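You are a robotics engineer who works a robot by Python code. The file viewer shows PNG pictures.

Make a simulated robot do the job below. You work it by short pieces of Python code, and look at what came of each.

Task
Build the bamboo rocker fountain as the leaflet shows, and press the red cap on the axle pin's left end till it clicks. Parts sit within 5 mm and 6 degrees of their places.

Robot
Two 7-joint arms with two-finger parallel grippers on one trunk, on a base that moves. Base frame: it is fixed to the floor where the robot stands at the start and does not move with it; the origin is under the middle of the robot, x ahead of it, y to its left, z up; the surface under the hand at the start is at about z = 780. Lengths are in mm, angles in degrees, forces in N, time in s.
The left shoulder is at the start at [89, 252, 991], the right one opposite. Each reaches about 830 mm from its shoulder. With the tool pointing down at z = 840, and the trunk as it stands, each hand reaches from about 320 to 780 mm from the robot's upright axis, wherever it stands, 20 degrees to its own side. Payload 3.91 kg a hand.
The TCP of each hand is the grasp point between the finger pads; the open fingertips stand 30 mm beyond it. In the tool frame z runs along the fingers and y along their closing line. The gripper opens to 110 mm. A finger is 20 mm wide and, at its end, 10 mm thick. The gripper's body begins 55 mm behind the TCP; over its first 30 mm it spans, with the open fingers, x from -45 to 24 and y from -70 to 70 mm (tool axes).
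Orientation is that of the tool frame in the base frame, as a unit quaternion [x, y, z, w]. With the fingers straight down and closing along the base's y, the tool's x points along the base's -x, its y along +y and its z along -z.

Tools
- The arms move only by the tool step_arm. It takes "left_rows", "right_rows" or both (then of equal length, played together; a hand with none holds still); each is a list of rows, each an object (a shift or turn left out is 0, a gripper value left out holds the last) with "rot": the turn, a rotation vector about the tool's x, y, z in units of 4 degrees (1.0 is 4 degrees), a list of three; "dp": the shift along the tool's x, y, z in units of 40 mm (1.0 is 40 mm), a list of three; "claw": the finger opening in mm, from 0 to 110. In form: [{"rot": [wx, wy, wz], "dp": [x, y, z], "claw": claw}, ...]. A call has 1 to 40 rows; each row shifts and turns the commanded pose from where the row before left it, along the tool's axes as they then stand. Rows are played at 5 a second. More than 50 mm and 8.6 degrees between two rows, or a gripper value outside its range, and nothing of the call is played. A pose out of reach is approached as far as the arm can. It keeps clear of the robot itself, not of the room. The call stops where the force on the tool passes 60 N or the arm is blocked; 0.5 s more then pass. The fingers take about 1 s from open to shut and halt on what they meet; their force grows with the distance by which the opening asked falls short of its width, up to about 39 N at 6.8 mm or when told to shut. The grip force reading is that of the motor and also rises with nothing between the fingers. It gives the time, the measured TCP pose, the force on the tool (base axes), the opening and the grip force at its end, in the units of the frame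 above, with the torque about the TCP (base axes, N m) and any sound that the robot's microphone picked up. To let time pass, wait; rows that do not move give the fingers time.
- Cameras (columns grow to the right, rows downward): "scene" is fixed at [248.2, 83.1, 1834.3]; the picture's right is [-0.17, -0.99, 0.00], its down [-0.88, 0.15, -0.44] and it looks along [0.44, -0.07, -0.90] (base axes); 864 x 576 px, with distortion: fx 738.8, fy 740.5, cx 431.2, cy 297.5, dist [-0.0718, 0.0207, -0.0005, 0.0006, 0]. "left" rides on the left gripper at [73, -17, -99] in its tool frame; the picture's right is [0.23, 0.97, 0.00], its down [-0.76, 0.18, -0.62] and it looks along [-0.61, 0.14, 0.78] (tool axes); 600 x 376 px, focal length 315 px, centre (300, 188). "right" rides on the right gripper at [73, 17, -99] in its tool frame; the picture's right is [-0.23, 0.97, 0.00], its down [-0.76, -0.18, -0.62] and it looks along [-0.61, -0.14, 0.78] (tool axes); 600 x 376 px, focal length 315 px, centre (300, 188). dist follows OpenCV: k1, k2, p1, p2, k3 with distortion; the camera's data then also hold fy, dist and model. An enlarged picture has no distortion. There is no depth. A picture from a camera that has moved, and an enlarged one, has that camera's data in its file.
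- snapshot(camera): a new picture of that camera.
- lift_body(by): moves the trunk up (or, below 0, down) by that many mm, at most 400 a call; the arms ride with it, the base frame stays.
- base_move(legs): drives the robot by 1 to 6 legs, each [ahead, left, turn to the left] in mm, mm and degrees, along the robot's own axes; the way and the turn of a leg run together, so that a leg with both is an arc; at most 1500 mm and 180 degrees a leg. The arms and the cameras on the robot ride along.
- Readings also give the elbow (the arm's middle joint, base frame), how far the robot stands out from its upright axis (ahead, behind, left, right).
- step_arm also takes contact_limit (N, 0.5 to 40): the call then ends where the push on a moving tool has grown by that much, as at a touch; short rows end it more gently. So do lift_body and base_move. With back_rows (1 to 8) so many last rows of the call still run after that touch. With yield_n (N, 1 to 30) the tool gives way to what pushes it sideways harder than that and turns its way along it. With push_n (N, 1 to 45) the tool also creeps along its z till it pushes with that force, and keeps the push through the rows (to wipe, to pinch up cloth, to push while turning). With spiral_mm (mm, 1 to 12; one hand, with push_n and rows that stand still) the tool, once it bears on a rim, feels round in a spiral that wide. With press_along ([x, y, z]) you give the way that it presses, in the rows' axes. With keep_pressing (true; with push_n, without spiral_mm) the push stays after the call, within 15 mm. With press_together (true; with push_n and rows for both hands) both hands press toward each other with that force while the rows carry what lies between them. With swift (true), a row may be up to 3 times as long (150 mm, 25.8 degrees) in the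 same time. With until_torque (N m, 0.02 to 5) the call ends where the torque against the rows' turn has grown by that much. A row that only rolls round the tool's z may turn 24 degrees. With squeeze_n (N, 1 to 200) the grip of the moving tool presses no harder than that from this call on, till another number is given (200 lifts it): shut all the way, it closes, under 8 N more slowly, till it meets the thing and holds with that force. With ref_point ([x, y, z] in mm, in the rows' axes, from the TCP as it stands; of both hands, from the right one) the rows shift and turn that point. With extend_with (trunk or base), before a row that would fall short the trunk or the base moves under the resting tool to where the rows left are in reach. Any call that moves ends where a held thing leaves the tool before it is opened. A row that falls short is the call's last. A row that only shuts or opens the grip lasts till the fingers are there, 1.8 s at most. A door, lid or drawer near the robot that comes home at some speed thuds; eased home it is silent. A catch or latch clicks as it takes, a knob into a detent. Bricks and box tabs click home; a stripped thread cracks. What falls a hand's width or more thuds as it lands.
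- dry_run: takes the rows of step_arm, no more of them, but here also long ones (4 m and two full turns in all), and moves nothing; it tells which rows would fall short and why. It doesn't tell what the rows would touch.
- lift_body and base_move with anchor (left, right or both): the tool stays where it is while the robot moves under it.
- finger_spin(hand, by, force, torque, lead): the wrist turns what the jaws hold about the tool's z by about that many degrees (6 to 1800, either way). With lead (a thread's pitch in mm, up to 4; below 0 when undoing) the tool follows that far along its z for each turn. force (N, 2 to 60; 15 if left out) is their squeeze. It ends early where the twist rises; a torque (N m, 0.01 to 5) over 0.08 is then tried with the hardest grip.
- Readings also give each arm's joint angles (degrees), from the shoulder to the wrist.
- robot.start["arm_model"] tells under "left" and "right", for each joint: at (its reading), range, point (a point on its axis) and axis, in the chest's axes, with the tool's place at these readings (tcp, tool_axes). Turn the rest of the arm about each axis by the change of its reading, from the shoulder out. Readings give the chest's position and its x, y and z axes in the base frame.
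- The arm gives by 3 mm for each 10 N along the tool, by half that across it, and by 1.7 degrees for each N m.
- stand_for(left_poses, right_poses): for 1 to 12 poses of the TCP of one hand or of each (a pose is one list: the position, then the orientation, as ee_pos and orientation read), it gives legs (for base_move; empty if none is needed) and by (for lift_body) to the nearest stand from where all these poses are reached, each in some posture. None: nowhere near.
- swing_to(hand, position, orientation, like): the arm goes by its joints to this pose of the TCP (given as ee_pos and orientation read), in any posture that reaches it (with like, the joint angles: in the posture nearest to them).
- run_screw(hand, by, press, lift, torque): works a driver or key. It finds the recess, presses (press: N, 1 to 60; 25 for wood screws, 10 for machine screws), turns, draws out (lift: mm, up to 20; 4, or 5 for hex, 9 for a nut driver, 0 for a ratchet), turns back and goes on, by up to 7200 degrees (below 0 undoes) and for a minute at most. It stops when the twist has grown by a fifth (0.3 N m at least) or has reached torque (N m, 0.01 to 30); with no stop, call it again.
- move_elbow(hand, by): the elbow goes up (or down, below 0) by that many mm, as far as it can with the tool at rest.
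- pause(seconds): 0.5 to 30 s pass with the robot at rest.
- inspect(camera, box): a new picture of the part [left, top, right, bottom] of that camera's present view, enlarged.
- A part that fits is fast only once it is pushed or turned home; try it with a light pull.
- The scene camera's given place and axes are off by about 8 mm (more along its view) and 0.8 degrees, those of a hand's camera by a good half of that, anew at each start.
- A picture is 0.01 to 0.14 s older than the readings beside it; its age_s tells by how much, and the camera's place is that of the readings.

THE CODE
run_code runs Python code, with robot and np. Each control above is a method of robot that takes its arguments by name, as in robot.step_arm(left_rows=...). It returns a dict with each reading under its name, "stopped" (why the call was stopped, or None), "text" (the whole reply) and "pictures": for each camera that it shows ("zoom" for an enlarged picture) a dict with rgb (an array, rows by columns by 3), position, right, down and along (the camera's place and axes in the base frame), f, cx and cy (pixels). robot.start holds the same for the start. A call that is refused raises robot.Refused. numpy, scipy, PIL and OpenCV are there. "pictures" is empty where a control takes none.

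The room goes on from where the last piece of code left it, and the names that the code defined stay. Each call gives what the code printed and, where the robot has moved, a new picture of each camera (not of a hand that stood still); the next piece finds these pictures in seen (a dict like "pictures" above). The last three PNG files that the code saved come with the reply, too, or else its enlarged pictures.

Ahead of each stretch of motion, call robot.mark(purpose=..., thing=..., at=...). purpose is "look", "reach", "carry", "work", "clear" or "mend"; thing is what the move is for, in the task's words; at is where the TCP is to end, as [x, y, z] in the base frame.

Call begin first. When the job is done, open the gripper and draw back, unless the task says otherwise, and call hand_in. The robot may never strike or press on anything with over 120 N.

Request:
begin()

```text
The code runs in /workdir/runs/start0.
time: 0.0
left_ee_pos: [483.7, 84.8, 1127.6]
left_orientation: [0.0, 1.0, -0.001, 0.0]
left_wrist_force: [0.4, -0.2, -0.2]
left_ft_torque: [-0.01, 0.03, 0.0]
left_grip_width: 109.9
left_grip_force: 0.0
left_joint angles: [159.3, 18.2, -79.7, 77.1, -61.3, 115.2, -111.7]
left_elbow: [359.3, 328.3, 1174.1]
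right_ee_pos: [487.9, -326.0, 1093.0]
right_orientation: [0.0, 1.0, 0.001, 0.0]
right_wrist_force: [-1.6, 0.0, 1.0]
right_ft_torque: [0.02, 0.01, 0.01]
right_grip_width: 110.2
right_grip_force: 0.0
right_joint angles: [12.2, 138.7, 42.9, 88.6, 133.6, -97.5, 30.0]
right_elbow: [215.5, -456.2, 1222.1]
trunk travel left (down, up): [-250.0, 264.0]
robot x, y, heading: [-1.4, -1.2, 0.2]
stands out: [540.0, 321.0, 401.0, 537.0]
chest position: [74.2, 0.1, 1002.7]
chest axes: [[0.8068, 0.0, -0.5908], [0.0, 1.0, 0.0], [0.5908, 0.0, 0.8068]]
at 0 s; pictures: scene, right, left
```

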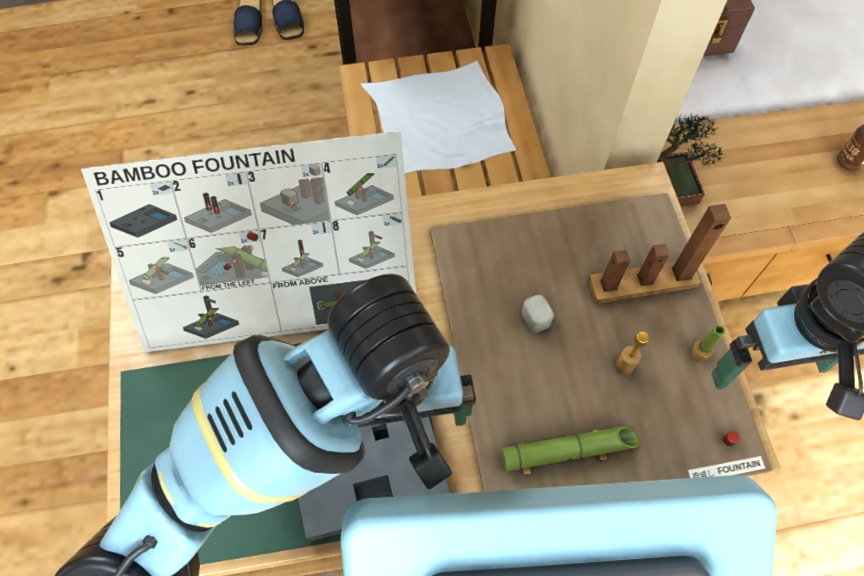

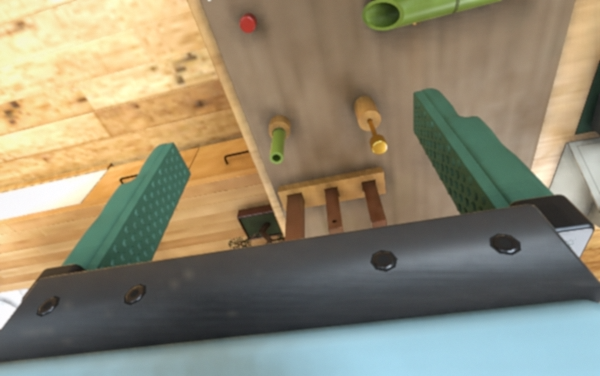

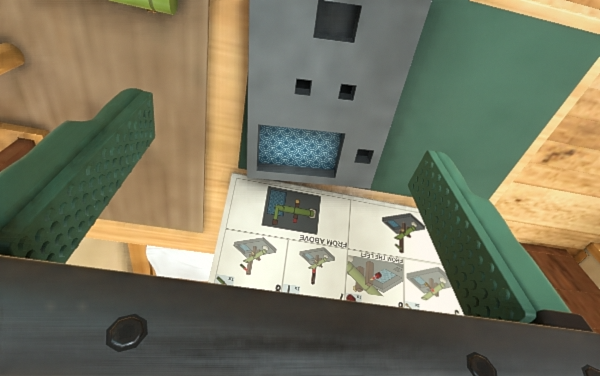

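```python
from PIL import Image
import os, json
print(os.getcwd())
def save(p,name):
    Image.fromarray(p['rgb']).save(name)
def zoom(cam,box,name):
    r=robot.inspect(camera=cam,box=box)
    p=r['pictures']['zoom']
    save(p,name)
    return p
z=zoom('scene',[80,130,420,360],'z1.png')
print(z['rgb'].shape, {k:v for k,v in z.items() if k!='rgb'})
z=zoom('scene',[90,160,250,300],'z2.png')
z=zoom('scene',[245,145,410,285],'z3.png')
print(robot.start.keys())
print(robot.start['arm_model'])
```

```text
/workdir/runs/start0
(576, 864, 3) {'position': array([ 248.2,   83.1, 1834.3]), 'right': array([-0.168 , -0.9858,  0.    ]), 'down': array([-0.8829,  0.1505, -0.4447]), 'along': array([ 0.4384, -0.0747, -0.8957]), 'f': 1820.0, 'cx': 886.9, 'cy': 419.5, 'age_s': 0.094}
dict_keys(['stopped', 'text', 'time', 'left_ee_pos', 'left_orientation', 'left_wrist_force', 'left_ft_torque', 'left_grip_width', 'left_grip_force', 'left_joint angles', 'left_elbow', 'right_ee_pos', 'right_orientation', 'right_wrist_force', 'right_ft_torque', 'right_grip_width', 'right_grip_force', 'right_joint angles', 'right_elbow', 'trunk travel left (down, up)', 'robot x, y, heading', 'stands out', 'chest position', 'chest axes', 'pictures', 'arm_model'])
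{'left': {'at': [159.29, 18.2, -79.71, 77.05, -61.35, 115.16, -111.68], 'range': [[-66.0, 170.0], [-23.0, 147.0], [-147.0, 147.0], [2.0, 144.0], [-164.0, 164.0], [-115.0, 115.0], [-172.0, 172.0]], 'point': [[20.0, 182.0, 0.0], [20.0, 252.0, 0.0], [53.5, 283.2, 88.7], [130.0, 327.9, 306.2], [142.1, 260.7, 383.0], [145.9, 85.0, 496.0], [178.4, 85.0, 451.6]], 'axis': [[0.0, -1.0, 0.0], [-0.9354, 0.0, 0.3536], [-0.3359, -0.3124, -0.8886], [0.9401, -0.1696, -0.2958], [-0.0184, 0.841, -0.5408], [0.7495, 0.3696, 0.5492], [-0.5911, 0.0002, 0.8066]], 'slides': [False, False, False, False, False, False, False], 'tcp': [258.2, 85.0, 342.7], 'tool_axes': [[-0.8066, -0.0002, -0.5911], [0.0, 1.0, -0.0003], [0.5911, -0.0002, -0.8066]]}, 'right': {'at': [12.24, 138.69, 42.95, 88.56, 133.55, -97.49, 29.97], 'range': [[-66.0, 170.0], [-23.0, 147.0], [-147.0, 147.0], [2.0, 144.0], [-164.0, 164.0], [-115.0, 115.0], [-172.0, 172.0]], 'point': [[20.0, -182.0, 0.0], [20.0, -252.0, 0.0], [4.1, -317.9, 73.3], [-14.4, -456.4, 262.1], [40.9, -427.9, 343.9], [169.5, -324.5, 472.0], [202.0, -324.5, 427.7]], 'axis': [[0.0, -1.0, 0.0], [-0.9773, 0.0, -0.2121], [-0.1593, -0.6602, 0.734], [-0.7683, 0.5498, 0.3277], [0.6157, 0.4951, 0.613], [0.4027, -0.8664, 0.2952], [0.5912, 0.0001, -0.8065]], 'slides': [False, False, False, False, False, False, False], 'tcp': [281.8, -324.4, 318.8], 'tool_axes': [[-0.8065, 0.0003, -0.5912], [0.0002, 1.0, 0.0003], [0.5912, 0.0001, -0.8065]]}}
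at 0 s; pictures: z1.png, z2.png, z3.png
```

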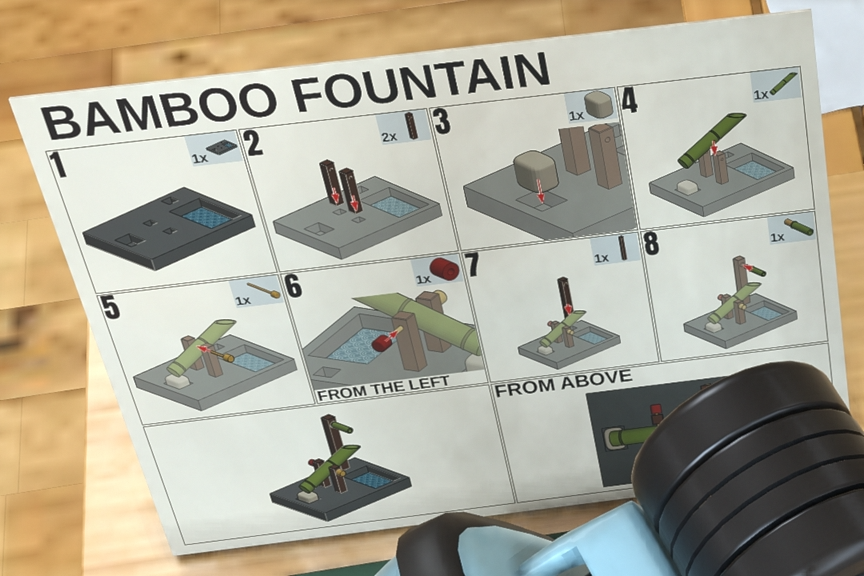

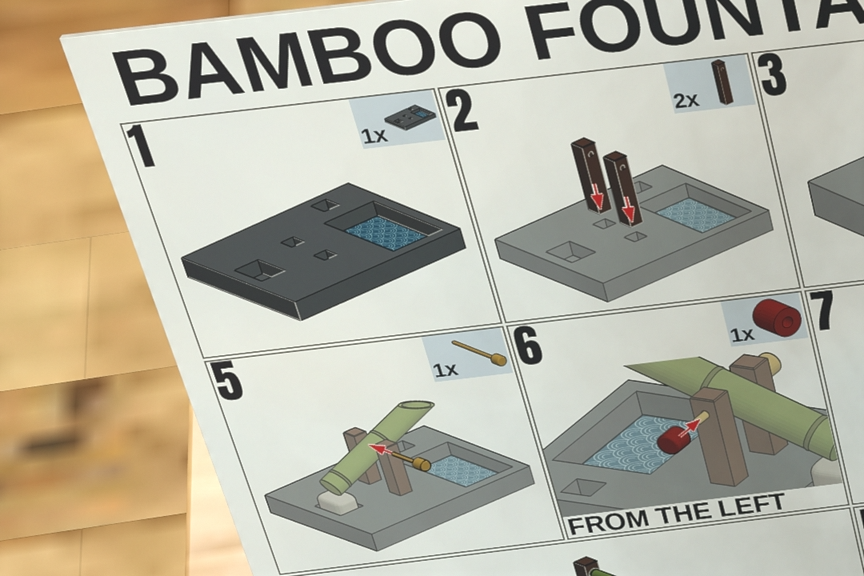

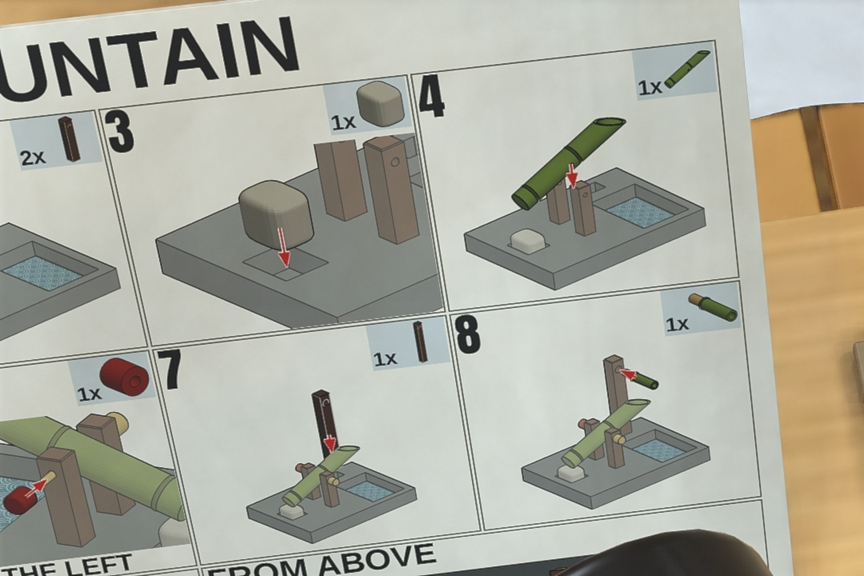

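```python
z=zoom('scene',[160,280,260,346],'z1.png')
z=zoom('left',[230,165,440,305],'z2.png')
z=zoom('scene',[490,180,790,490],'z3.png')
```

```text
at 0 s; pictures: z1.png, z2.png, z3.png
```

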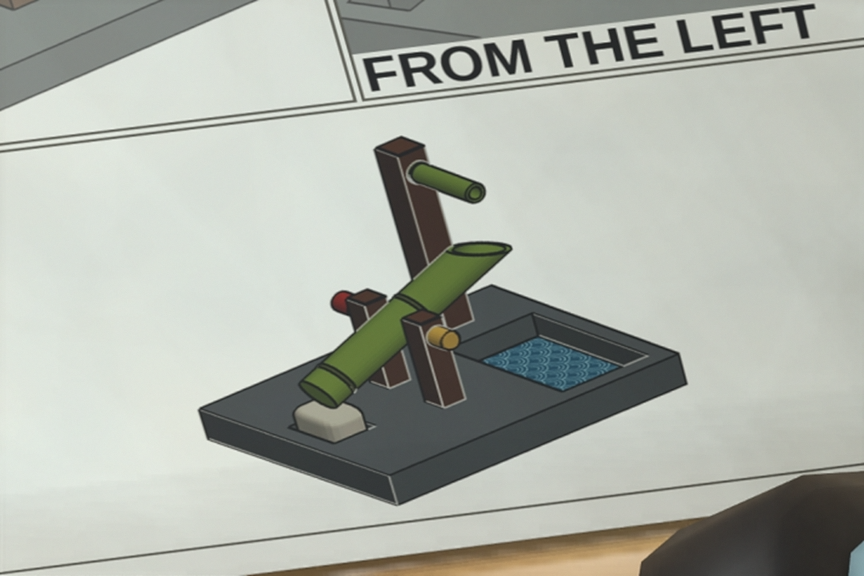

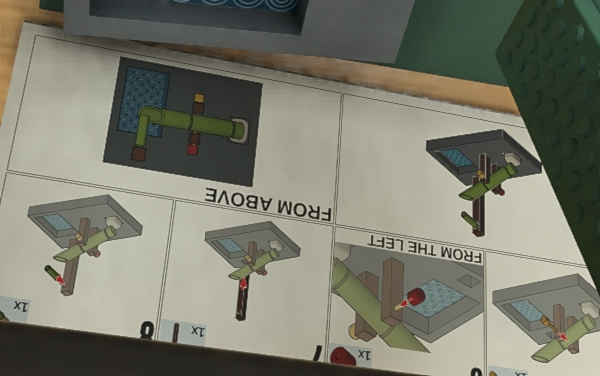

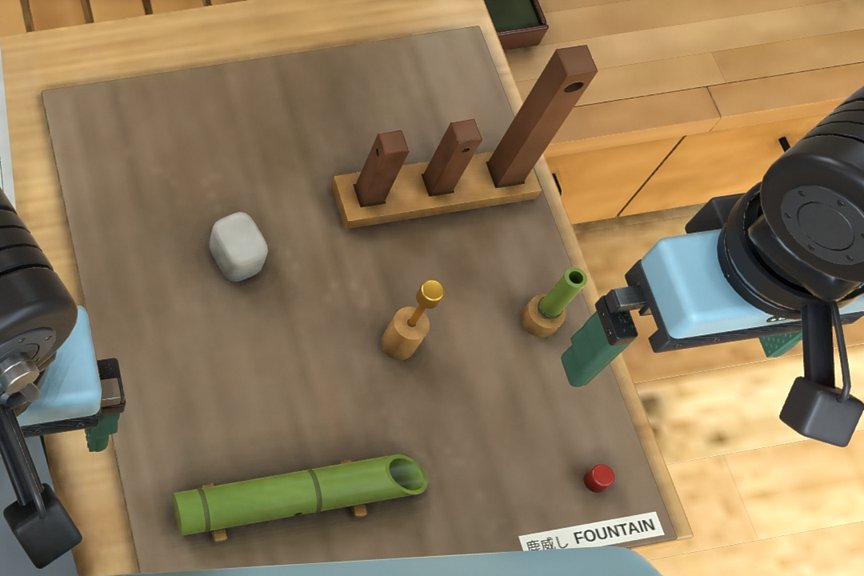

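```python
z=zoom('scene',[315,150,405,215],'z1.png')
z=zoom('scene',[325,208,415,272],'z2.png')
z=zoom('scene',[115,228,275,300],'z3.png')
```

```text
at 0 s; pictures: z1.png, z2.png, z3.png
```

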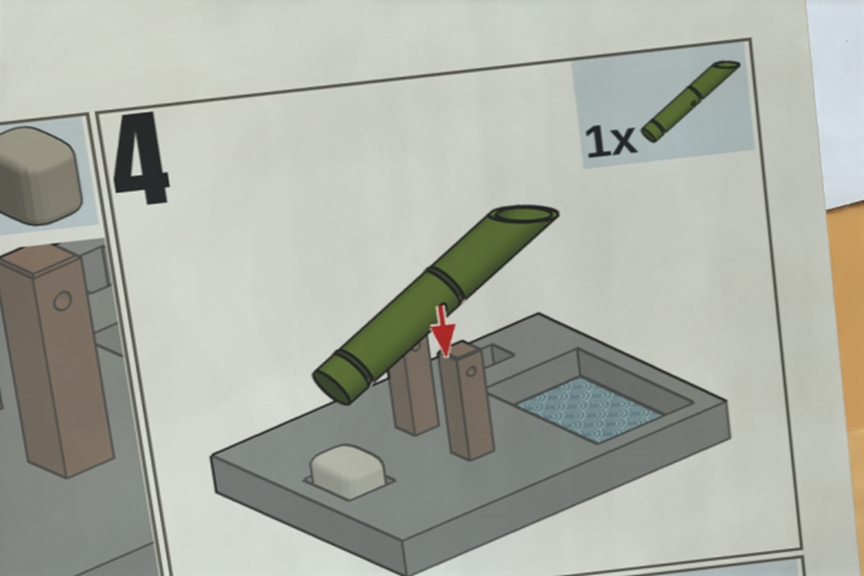

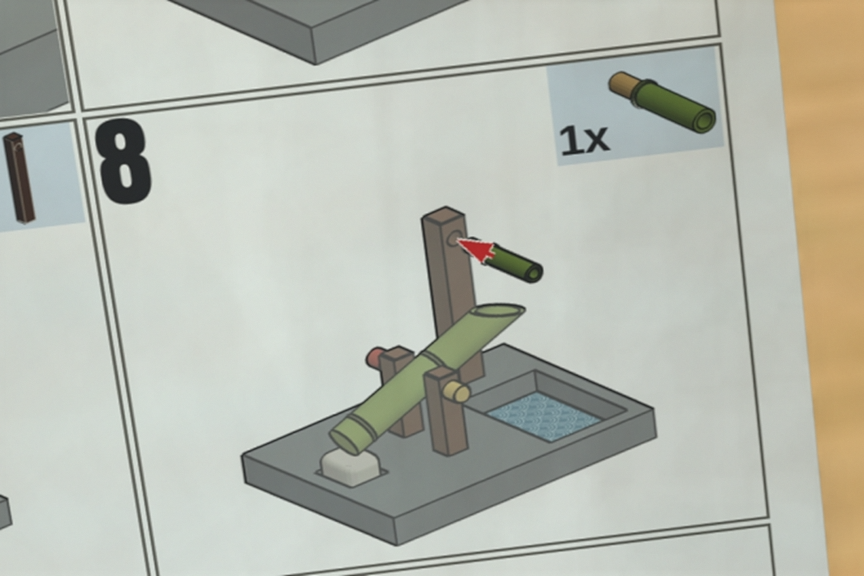

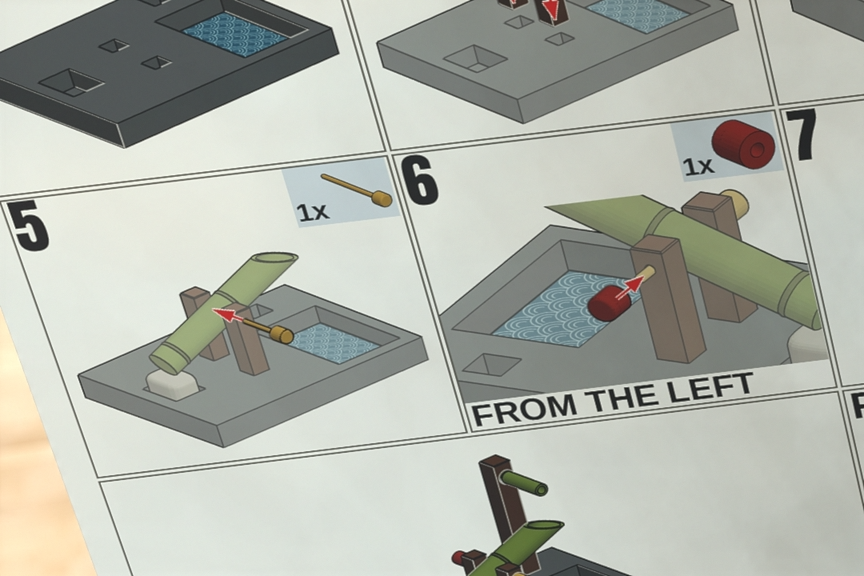

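```python
z=zoom('scene',[580,195,745,310],'z1.png')
z=zoom('scene',[600,310,750,410],'z2.png')
z=zoom('scene',[495,400,655,500],'z3.png')
```

```text
at 0 s; pictures: z1.png, z2.png, z3.png
```

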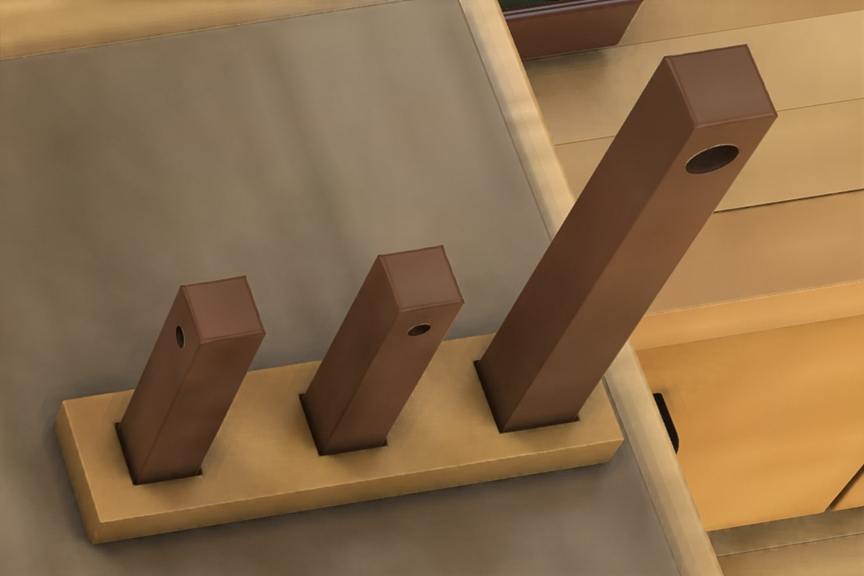

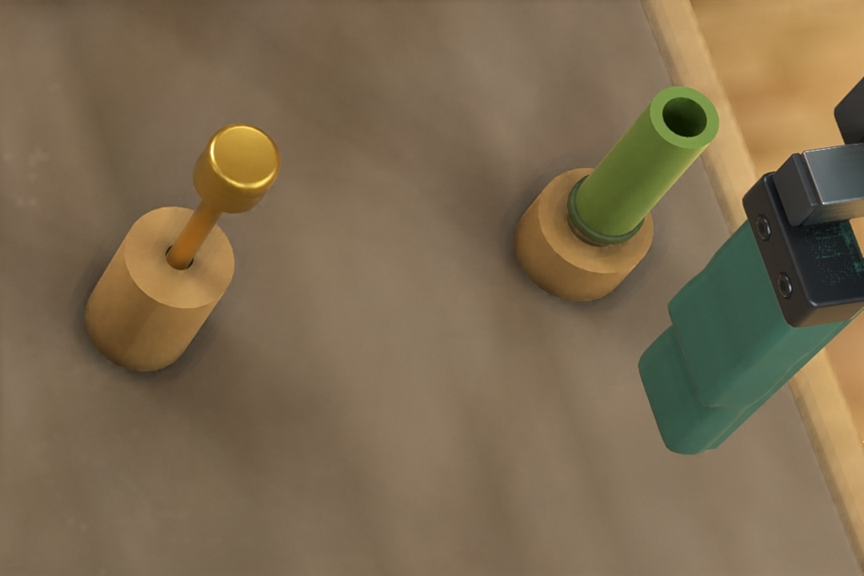

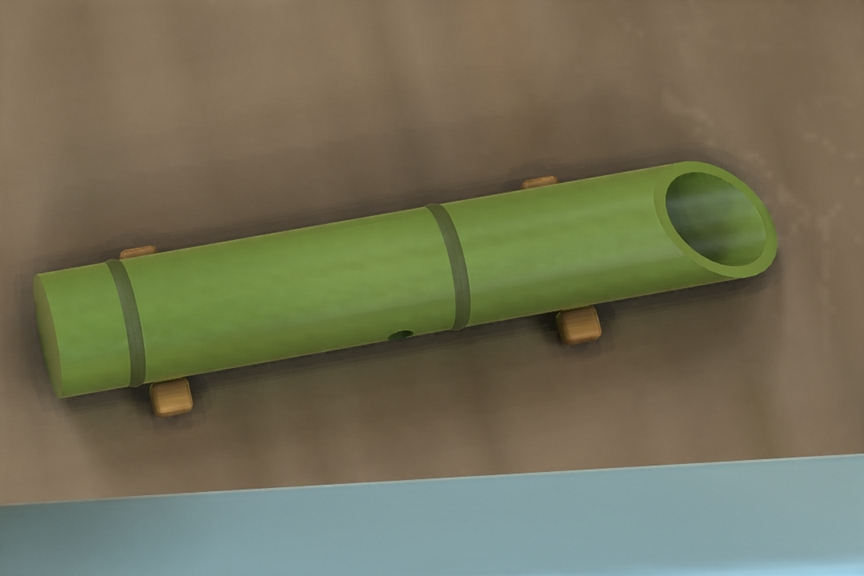

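```python
zL=zoom('left',[200,0,480,195],'z1.png')
zc=zoom('scene',[700,415,770,462],'z2.png')
zR=zoom('right',[215,0,465,240],'z3.png')
for k in ['scene','left','right']:
    print(k,{a:b for a,b in robot.start['pictures'][k].items() if a!='rgb'})
```

```text
scene {'position': array([ 248.2,   83.1, 1834.3]), 'right': array([-0.168 , -0.9858,  0.    ]), 'down': array([-0.8829,  0.1505, -0.4447]), 'along': array([ 0.4384, -0.0747, -0.8957]), 'f': 738.8, 'cx': 431.2, 'cy': 297.5, 'fy': 740.5, 'dist': array([-0.0718,  0.0207, -0.0005,  0.0006,  0.    ]), 'model': 'radial', 'age_s': 0.094}
left {'position': array([ 410.5,   67.8, 1226.2]), 'right': array([-0.2276,  0.9738, -0.0015]), 'down': array([0.7613, 0.1789, 0.6233]), 'along': array([ 0.6072,  0.1407, -0.782 ]), 'f': 314.8, 'cx': 300.0, 'cy': 188.0, 'age_s': 0.037}
right {'position': array([ 414.6, -307.7, 1192.7]), 'right': array([0.2276, 0.9738, 0.002 ]), 'down': array([ 0.7607, -0.1791,  0.6239]), 'along': array([ 0.6079, -0.1405, -0.7814]), 'f': 314.8, 'cx': 300.0, 'cy': 188.0, 'age_s': 0.039}
at 0 s; pictures: z1.png, z2.png, z3.png
```

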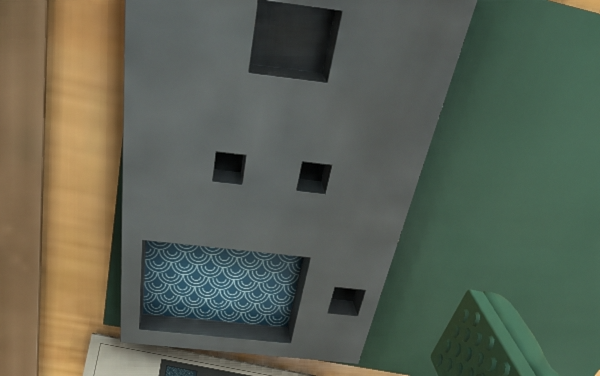

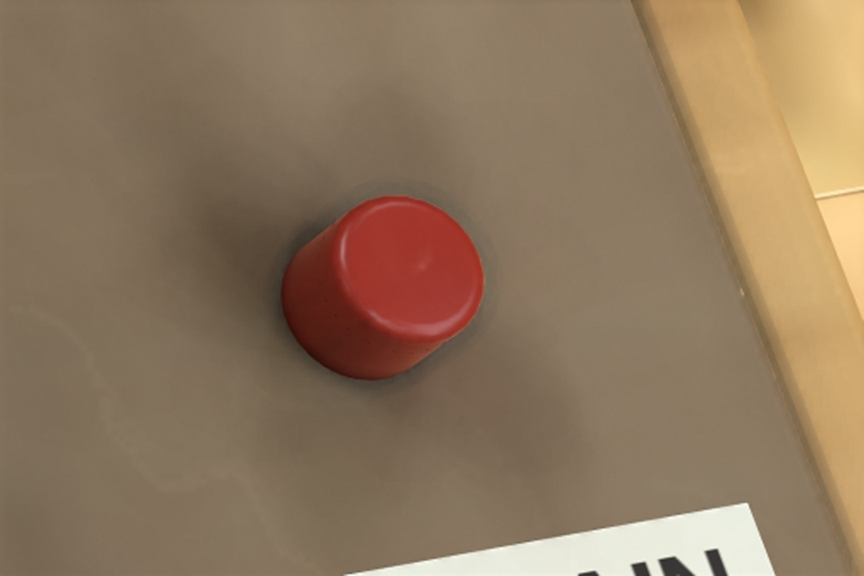

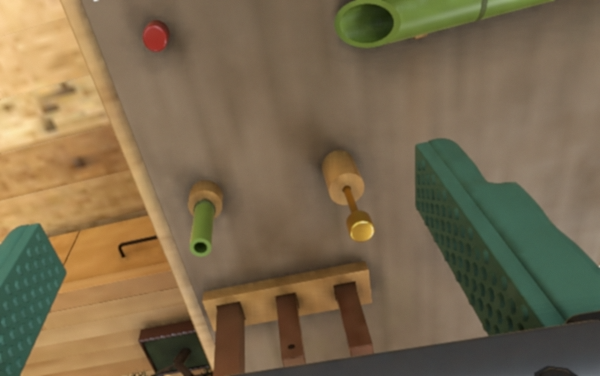

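```python
import cv2
from scipy.spatial.transform import Rotation as Rot
from scipy.optimize import least_squares
np.set_printoptions(precision=2,suppress=True,linewidth=160)
def ray(p,u,v):
    if 'dist' in p:
        K=np.array([[p['f'],0,p['cx']],[0,p.get('fy',p['f']),p['cy']],[0,0,1]])
        x,y=cv2.undistortPoints(np.array([[[u,v]]],float),K,np.array(p['dist']))[0,0]
    else:
        x=(u-p['cx'])/p['f']; y=(v-p['cy'])/p.get('fy',p['f'])
    d=x*np.array(p['right'])+y*np.array(p['down'])+np.array(p['along'])
    return np.array(p['position'],float), d/np.linalg.norm(d)
def onz(p,u,v,z):
    o,d=ray(p,u,v); return o+d*(z-o[2])/d[2]
def tri(*obs):
    A=np.zeros((3,3));b=np.zeros(3);rs=[]
    for p,u,v in obs:
        o,d=ray(p,u,v);M=np.eye(3)-np.outer(d,d);A+=M;b+=M@o;rs.append((o,d))
    X=np.linalg.solve(A,b)
    return X,[round(float(np.linalg.norm(np.cross(X-o,d))),1) for o,d in rs]
def proj(p,X):
    X=np.atleast_2d(X)-np.array(p['position'])
    x=X@p['right'];y=X@p['down'];z=X@p['along']
    x=x/z;y=y/z
    if 'dist' in p:
        k1,k2,p1,p2,k3=p['dist'];r2=x*x+y*y;g=1+k1*r2+k2*r2*r2
        x,y=x*g+2*p1*x*y+p2*(r2+2*x*x),y*g+p1*(r2+2*y*y)+2*p2*x*y
    return np.stack([p['f']*x+p['cx'],p.get('fy',p['f'])*y+p['cy']],-1)
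S0=robot.start['pictures']['scene'];L0=robot.start['pictures']['left'];R0=robot.start['pictures']['right']
zs_posts=zoom('scene',[580,195,745,310],'a.png')
zs_pin=zoom('scene',[600,310,750,410],'a.png')
zs_tube=zoom('scene',[495,400,655,500],'a.png')
print('cap top',tri((zc,410,268),(zR,154.5,36)))
print('pin top',tri((zs_pin,244,157),(zR,361.5,230)))
print('spout top',tri((zs_pin,684,118),(zR,201,247.5)))
print('post hole',tri((zs_posts,419,330),(zR,291,347)))
print('rack corner',tri((zs_posts,100,523),(zR,369,267)))
print('mouth',tri((zs_tube,715,218),(zR,365,23)))
for n,uv in dict(stone=(538,312),tube0=(508,459),tube1=(636,438),cap=(731,438)).items():
    print(n,onz(S0,*uv,800))
for z in (800,810):
  for n,uv in dict(sR=(229,167),sL=(314,177),sT=(346,302),stone=(295,42),c1=(122,342),c2=(360,363)).items():
    print(z,n,onz(zL,*uv,z))
zb=zoom('scene',[290,400,470,550],'z1.png')
zst=zoom('scene',[505,285,575,340],'z2.png')
```

```text
cap top (array([ 459.49, -375.39,  842.96]), [9.1, 9.1])
pin top (array([ 590.39, -266.47,  920.86]), [2.3, 2.3])
spout top (array([ 577.82, -369.05,  927.81]), [0.1, 0.1])
post hole (array([ 704.5 , -330.69,  904.41]), [2.0, 2.0])
rack corner (array([ 695.04, -249.69,  827.48]), [0.0, 0.0])
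mouth (array([ 489.05, -238.6 ,  820.88]), [7.4, 7.4])
stone [ 701.94 -162.13  800.  ]
tube0 [485.1  -67.51 800.  ]
tube1 [ 482.94 -255.7   800.  ]
cap [ 458.35 -392.44  800.  ]
800 sR [566.5  108.07 800.  ]
800 sL [559.64 169.53 800.  ]
800 sT [655.37 229.49 800.  ]
800 stone [478.84 129.9  800.  ]
800 c1 [739.29  53.35 800.  ]
800 c2 [713.82 264.48 800.  ]
810 sR [562.84 107.13 810.  ]
810 sL [556.14 167.14 810.  ]
810 sT [649.63 225.7  810.  ]
810 stone [477.24 128.44 810.  ]
810 c1 [731.58  53.69 810.  ]
810 c2 [706.71 259.87 810.  ]
at 0 s; pictures: a.png, z1.png, z2.png
```

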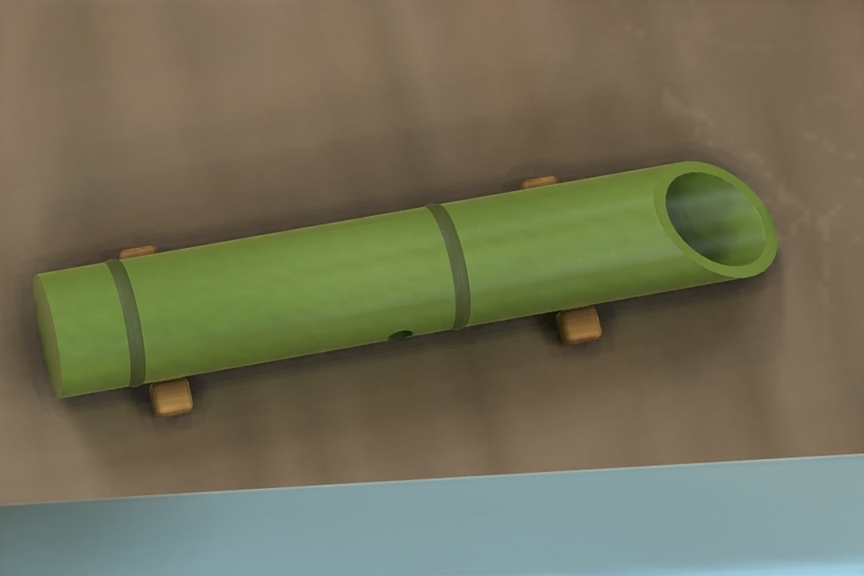

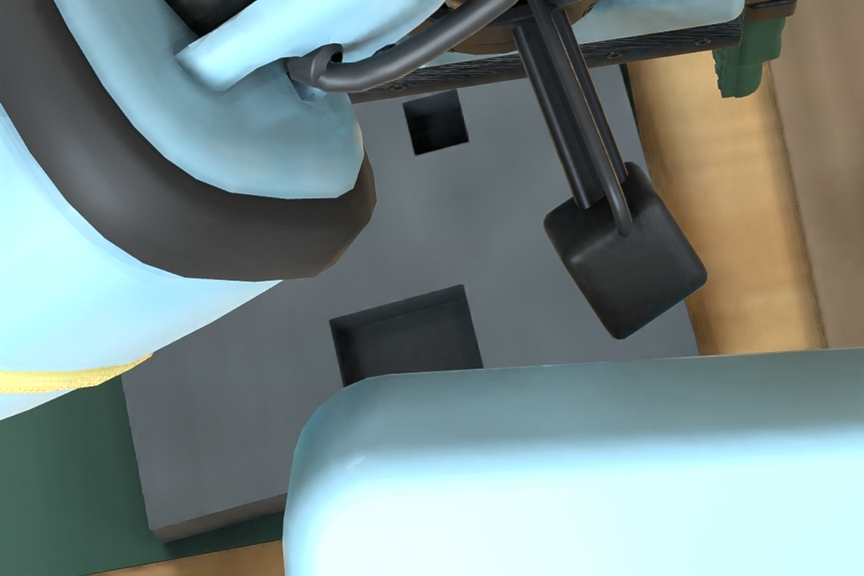

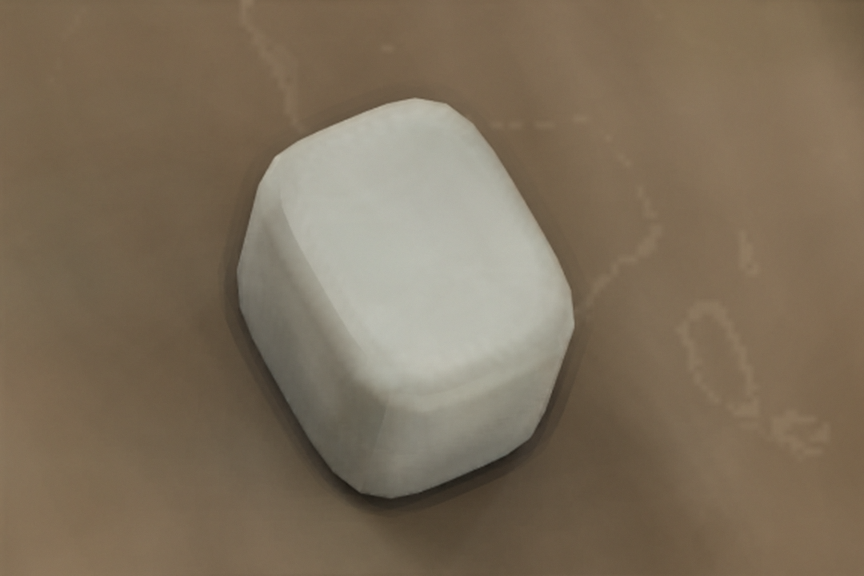

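```python
zf1=zoom('right',[380,70,580,230],'z1.png')
zf2=zoom('right',[40,125,240,285],'z2.png')
zf3=zoom('left',[0,70,240,260],'z3.png')
print({a:b for a,b in zf1.items() if a!='rgb'})
print(repr(robot.start['right_ee_pos']),repr(robot.start['right_orientation']), zf1['right'].tolist())
```

```text
{'position': array([ 414.6, -307.7, 1192.7]), 'right': array([0.23, 0.97, 0.  ]), 'down': array([ 0.76, -0.18,  0.62]), 'along': array([ 0.61, -0.14, -0.78]), 'f': 739.7, 'cx': -105.0, 'cy': 277.3, 'age_s': 0.039}
[487.9, -326.0, 1093.0] [0.0, 1.0, 0.001, 0.0] [0.2276, 0.9738, 0.002]
at 0 s; pictures: z1.png, z2.png, z3.png
```

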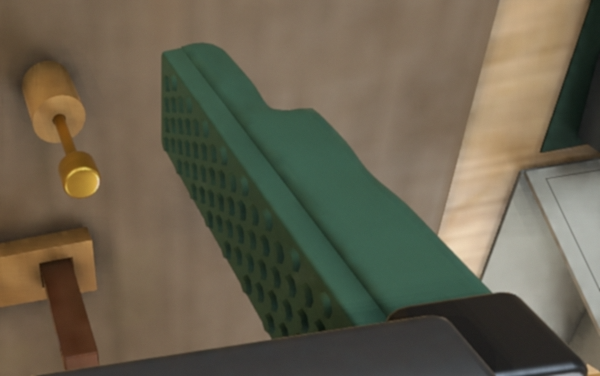

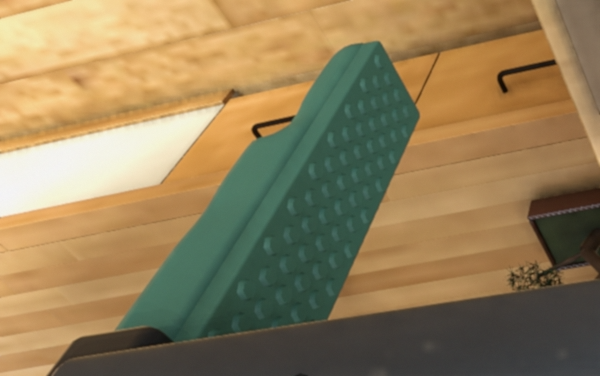

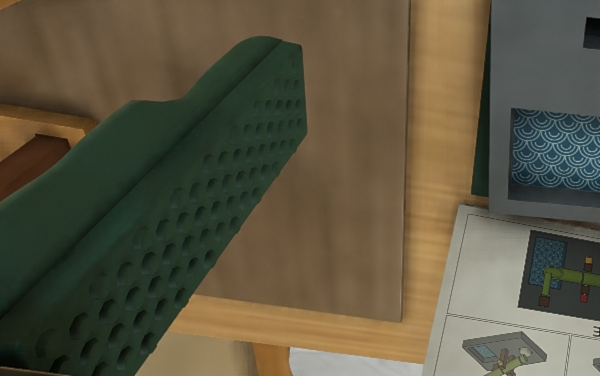

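```python
state=dict(robot.start)
def pose(h,r=None):
    r=r or state
    return np.array(r[h+'_ee_pos'],float),Rot.from_quat(r[h+'_orientation']).as_matrix()
def cam_in_tool(h,p,r=None):
    t,Rm=pose(h,r)
    C=np.stack([p['right'],p['down'],p['along']],1)
    return Rm.T@(p['position']-t), Rm.T@C
for h,p in (('left',L0),('right',R0)):
    print(h,*cam_in_tool(h,p),sep='\n')
    t,Rm=pose(h)
    pts=np.array([[10,55,30],[-10,55,30],[10,-55,30],[-10,-55,30]],float)
    print(proj(p,pts@Rm.T+t))
ims=[]
FZ={}
for h,box,n in (('right',[395,75,475,145],'r+'),('right',[135,130,215,200],'r-'),('left',[390,140,470,210],'l+'),('left',[100,80,180,150],'l-')):
    p=zoom(h,box,'a.png');FZ[n]=p
    print(n,p['f'],p['cx'],p['cy'])
    ims.append(p['rgb'])
im=np.vstack([np.hstack(ims[:2]),np.hstack(ims[2:])])
im=(255*(im/255.)**0.7).astype(np.uint8)
Image.fromarray(im).save('z1.png')
os.remove('a.png')
```

```text
left
[ 73.2  -17.2  -98.57]
[[ 0.23 -0.76 -0.61]
 [ 0.97  0.18  0.14]
 [-0.   -0.62  0.78]]
[[417.91 147.39]
 [400.15 180.16]
 [179.14  96.55]
 [179.38 137.08]]
right
[ 73.3   18.5  -99.66]
[[-0.23 -0.76 -0.61]
 [ 0.97 -0.18 -0.14]
 [-0.   -0.62  0.78]]
[[416.83  96.11]
 [416.92 136.36]
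 [180.17 146.67]
 [197.97 179.27]]
r+ 1690.8 -425.1 607.0
r- 1690.8 971.4 311.5
l+ 1690.8 -398.3 257.8
l- 1690.8 1159.4 580.1
at 0 s; pictures: z1.png
```

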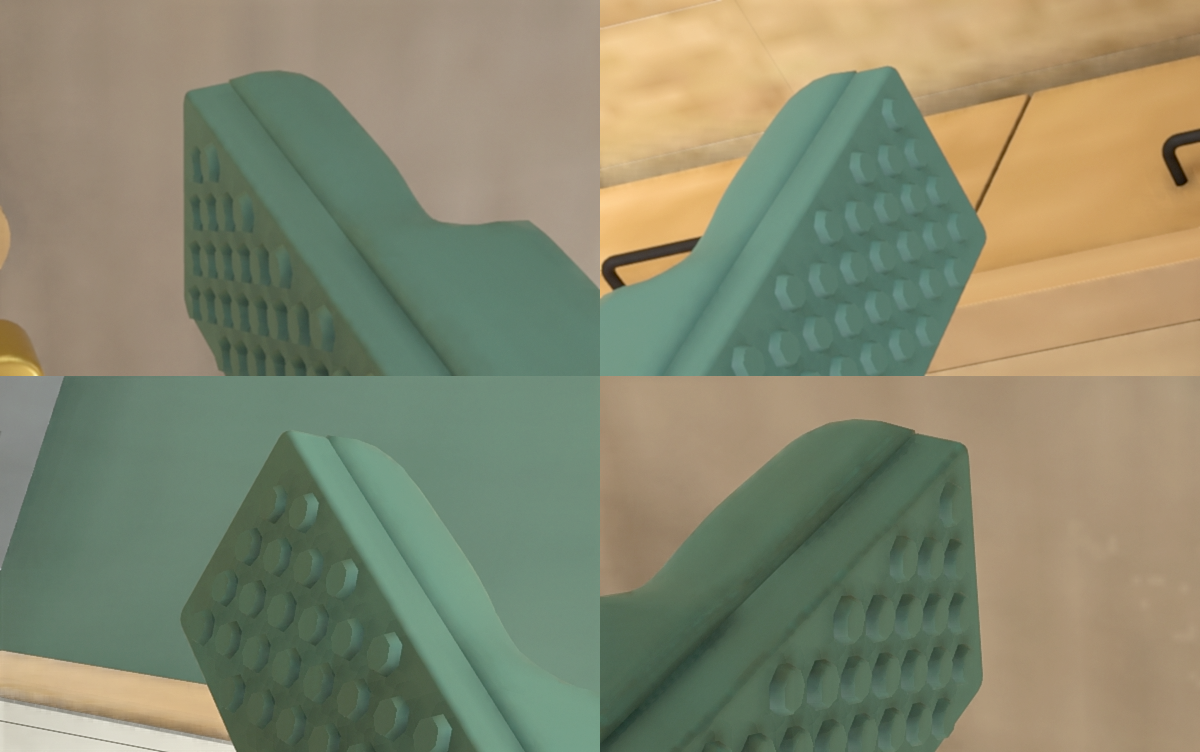

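```python
def zq(cam,box):
    return robot.inspect(camera=cam,box=[int(round(b)) for b in box])['pictures']['zoom']
def gam(im,g=0.6): return (255*(im/255.)**g).astype(np.uint8)
BZ={}
ims=[]
for n,h,c in (('r1','right',(50,306)),('r2','right',(135,295)),('r3','right',(384,260)),('r4','right',(505,243)),('l2','left',(126,333)),('l3','left',(481,344))):
    p=zq(h,[c[0]-50,c[1]-31,c[0]+50,c[1]+31]);BZ[n]=p;ims.append(p['rgb']);print(n,p['f'],p['cx'],p['cy'])
im=np.vstack([np.hstack(ims[0:2]),np.hstack(ims[2:4]),np.hstack(ims[4:6])])
Image.fromarray(gam(im)).save('z1.png')
Image.fromarray(gam(np.vstack([cv2.resize(L0['rgb'],None,fx=2,fy=2,interpolation=cv2.INTER_CUBIC),cv2.resize(R0['rgb'],None,fx=2,fy=2,interpolation=cv2.INTER_CUBIC)]),0.7)).save('z2.png')
```

```text
r1 1888.6 1800.0 -520.0
r2 1888.6 1290.0 -454.0
r3 1888.6 -204.0 -244.0
r4 1888.6 -930.0 -142.0
l2 1888.6 1344.0 -682.0
l3 1888.6 -786.0 -748.0
at 0 s; pictures: z1.png, z2.png
```

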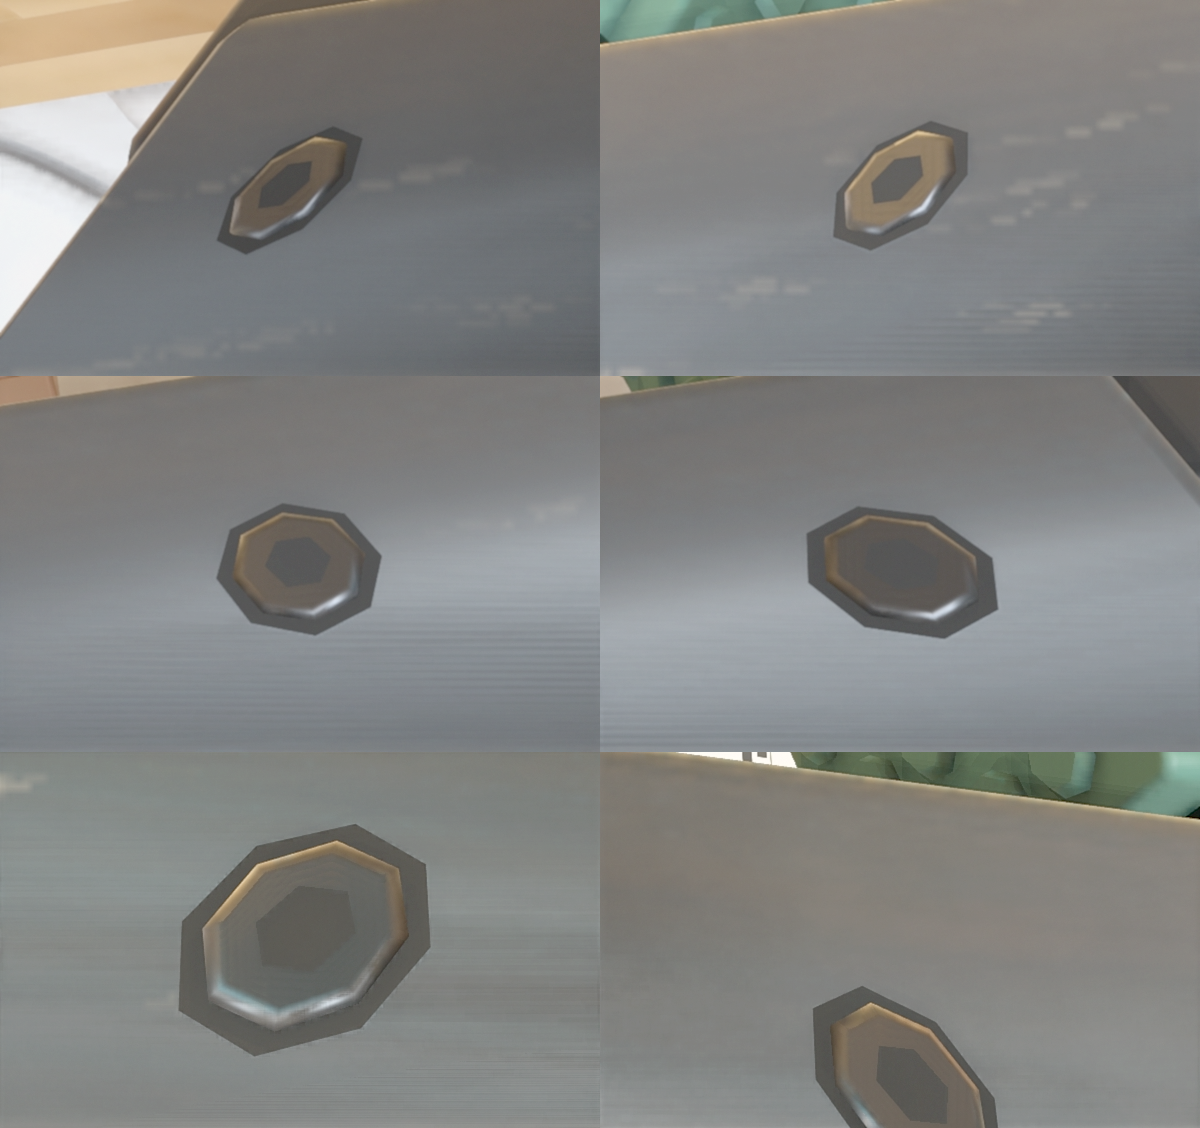

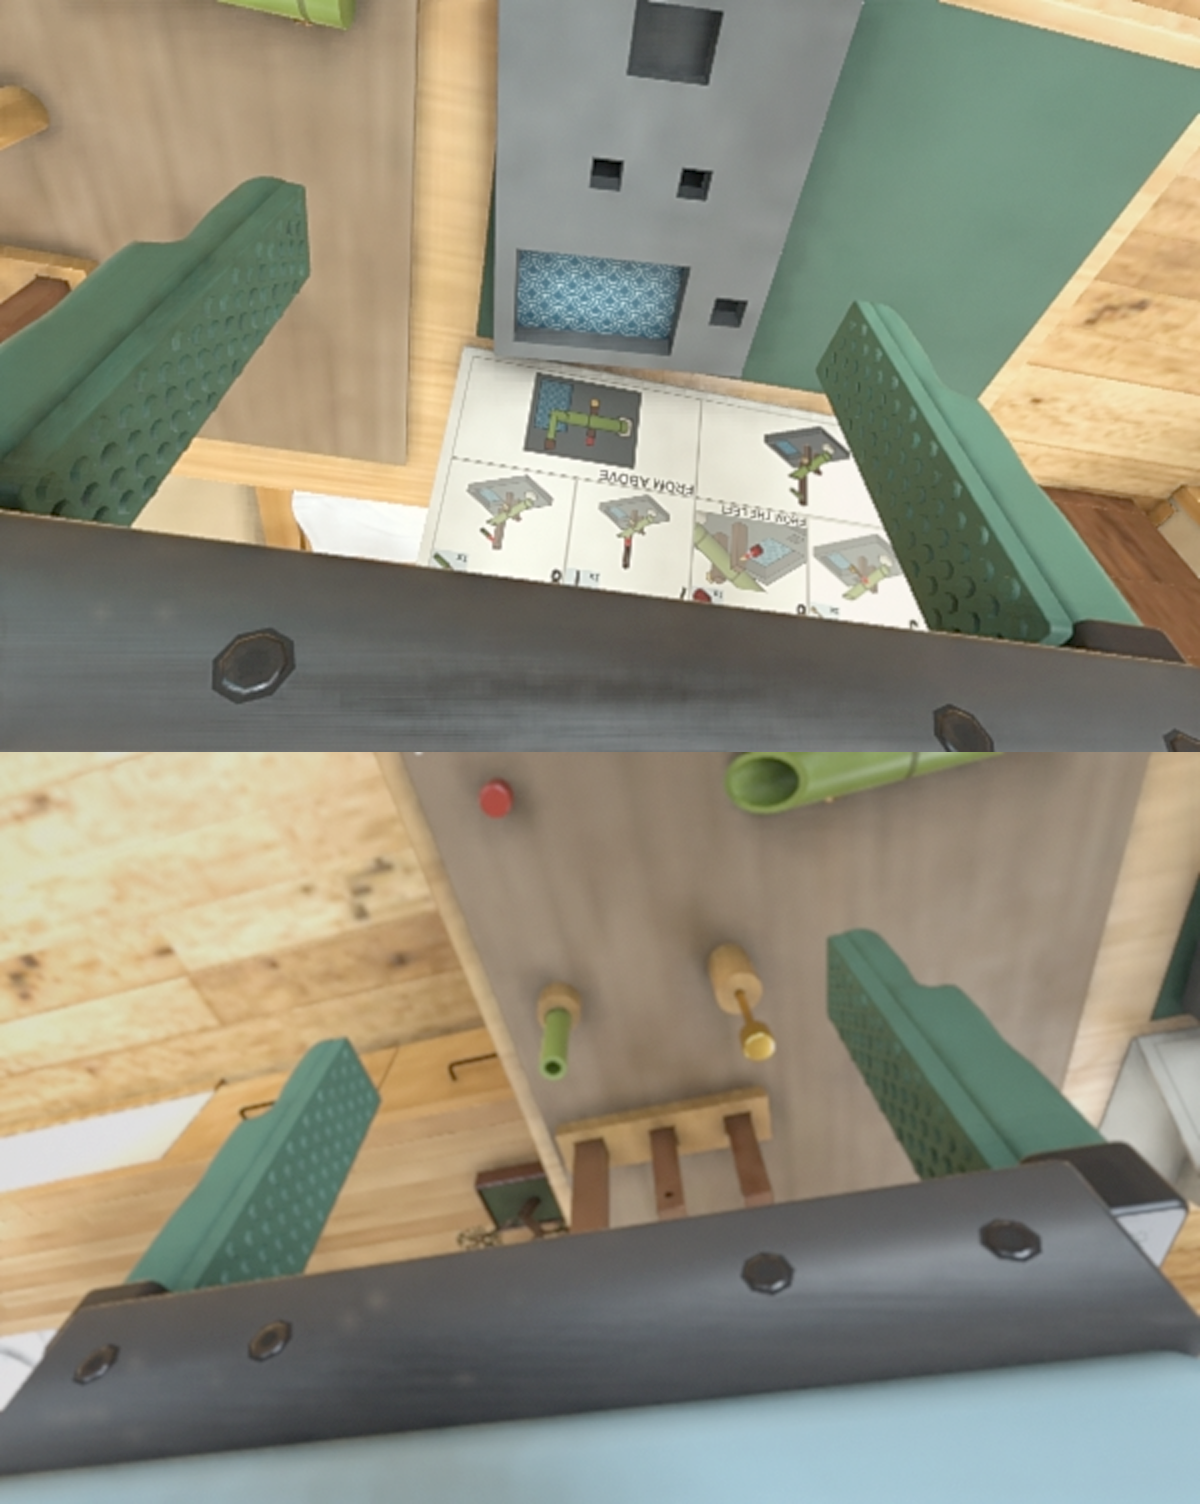

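```python
def Cmat(p):
    C=np.stack([p['right'],p['down'],p['along']],1); U,_,Vt=np.linalg.svd(C); return U@Vt
# nominal camera in the tool frame
CT={}
for h,p in (('left',L0),('right',R0)):
    sg=1 if h=='left' else -1
    al=np.array([-0.6076,sg*0.1406,0.7817]);al/=np.linalg.norm(al)
    rt=np.array([sg*0.2276,0.9738,0]);rt-=al*(rt@al);rt/=np.linalg.norm(rt)
    CT[h]=(np.array([73.25,-sg*17.2,-99.1]),np.stack([rt,np.cross(al,rt),al],1))
def npx(p,u,v): return np.array([(u-p['cx'])/p['f'],(v-p['cy'])/p['f']])
TOBS=[('right','c',(1,1),npx(FZ['r+'],185,91)),('right','c',(-1,1),npx(FZ['r+'],185,312)),
('right','c',(1,-1),npx(FZ['r-'],292,66)),('right','c',(-1,-1),npx(FZ['r-'],386,237)),
('left','c',(1,1),npx(FZ['l+'],288,54)),('left','c',(-1,1),npx(FZ['l+'],180,240)),
('left','c',(1,-1),npx(FZ['l-'],367,68)),('left','c',(-1,-1),npx(FZ['l-'],383,306)),
('right','b',(1,-1),npx(BZ['r1'],286,184)),('right','b',(0,-1),npx(BZ['r2'],297,180)),('right','b',(0,1),npx(BZ['r3'],298,185)),('right','b',(1,1),npx(BZ['r4'],299,187)),
('left','b',(0,-1),npx(BZ['l2'],306,177)),('left','b',(0,1),npx(BZ['l3'],312,332))]
def toolres(cor,g):
    r=[]
    for h,k,s,o in TOBS:
        X=np.array([s[0]*g[0],s[1]*g[1],g[2]]) if k=='c' else np.array([g[3],s[1]*g[4+s[0]],g[6]])
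        t,C=CT[h];c=cor[h]
        Y=(C@Rot.from_rotvec(c[3:]).as_matrix()).T@(X-t-C@c[:3])
        r+=list((Y[:2]/Y[2]-o)*1700/(3 if k=='c' else 1.5))
    r+=[(g[0]-10)/0.7,(g[1]-55)/0.3,(g[2]-30)/0.5,(g[3]-24)/2]
    return r
def f(x):
    cor={'left':x[:6],'right':x[6:12]}
    r=toolres(cor,x[12:])
    for h in cor: r+=list(cor[h][:3]/[4,4,12])+list(cor[h][3:]/0.008)
    return np.array(r)
s=least_squares(f,np.r_[np.zeros(12),10,55,30,24,30,60,-60])
print(s.x[:3],np.degrees(s.x[3:6]),s.x[6:9],np.degrees(s.x[9:12]),s.x[12:]);print(s.fun)
print(np.sqrt(np.diag(np.linalg.inv(s.jac.T@s.jac)))*np.r_[1,1,1,57,57,57,1,1,1,57,57,57,np.ones(7)])
G0=s.x[12:].copy();COR={'left':s.x[:6].copy(),'right':s.x[6:12].copy(),'scene':np.zeros(6)}
```

```text
[ 2.83 -3.49 18.66] [-0.03  0.01  0.26] [3.7  1.33 1.42] [-0.21 -0.03 -0.4 ] [  9.6   55.05  29.95  23.    24.82  45.17 -62.79]
[-0.2   0.95 -0.06 -1.8   0.07  0.22  0.34  0.67 -0.21 -0.89  0.15  0.54 -0.13 -0.46 -0.22  0.76 -0.17  0.26  0.03 -0.49  0.2  -0.11 -0.09  0.31  0.11 -0.23
 -0.04  0.29 -0.56  0.18 -0.1  -0.5   0.71 -0.87  1.55 -0.06  0.02  0.58  0.93  0.33  0.12 -0.46 -0.07 -0.87]
[0.24 0.73 0.83 0.29 0.11 0.08 0.33 0.8  0.92 0.29 0.12 0.06 0.11 0.3  0.5  0.62 0.26 0.47 0.77]
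at 0 s; pictures: none, as the robot has not moved
```

```python
def fix(p,cam,cor=None):
    c=(cor or COR)[cam];C=Cmat(p);q=dict(p)
    q['position']=np.array(p['position'])+C@c[:3]
    C=C@Rot.from_rotvec(c[3:]).as_matrix()
    q['right'],q['down'],q['along']=C.T
    return q
def mosaic(ps,name,cols=2,g=0.75):
    ims=[p['rgb'] if isinstance(p,dict) else p for p in ps]
    while len(ims)%cols: ims.append(np.zeros_like(ims[0]))
    im=np.vstack([np.hstack(ims[i:i+cols]) for i in range(0,len(ims),cols)])
    Image.fromarray(gam(im,g)).save(name)
def zc_(cam,u,v,w=100):
    W,H=(864,576) if cam=='scene' else (600,376)
    hh=w*H/W
    l=min(max(u-w/2,0),W-w);t=min(max(v-hh/2,0),H-hh)
    return zq(cam,[l,t,l+w,t+hh])
A=[zc_('right',332,205,130),zc_('right',375,130,120),zc_('right',278,143,100),zc_('right',248,30,100),zc_('right',415,30,130),zc_('right',540,150,120)]
mosaic(A,'z1.png')
B=[zc_('left',325,89,100),zc_('left',338,30,100),zc_('left',358,158,100),zc_('left',150,30,100),zc_('left',205,205,120),zc_('left',270,160,110)]
mosaic(B,'z2.png')
zs_mat=zoom('scene',[380,190,520,290],'z3.png')
```

```text
at 0 s; pictures: z1.png, z2.png, z3.png
```

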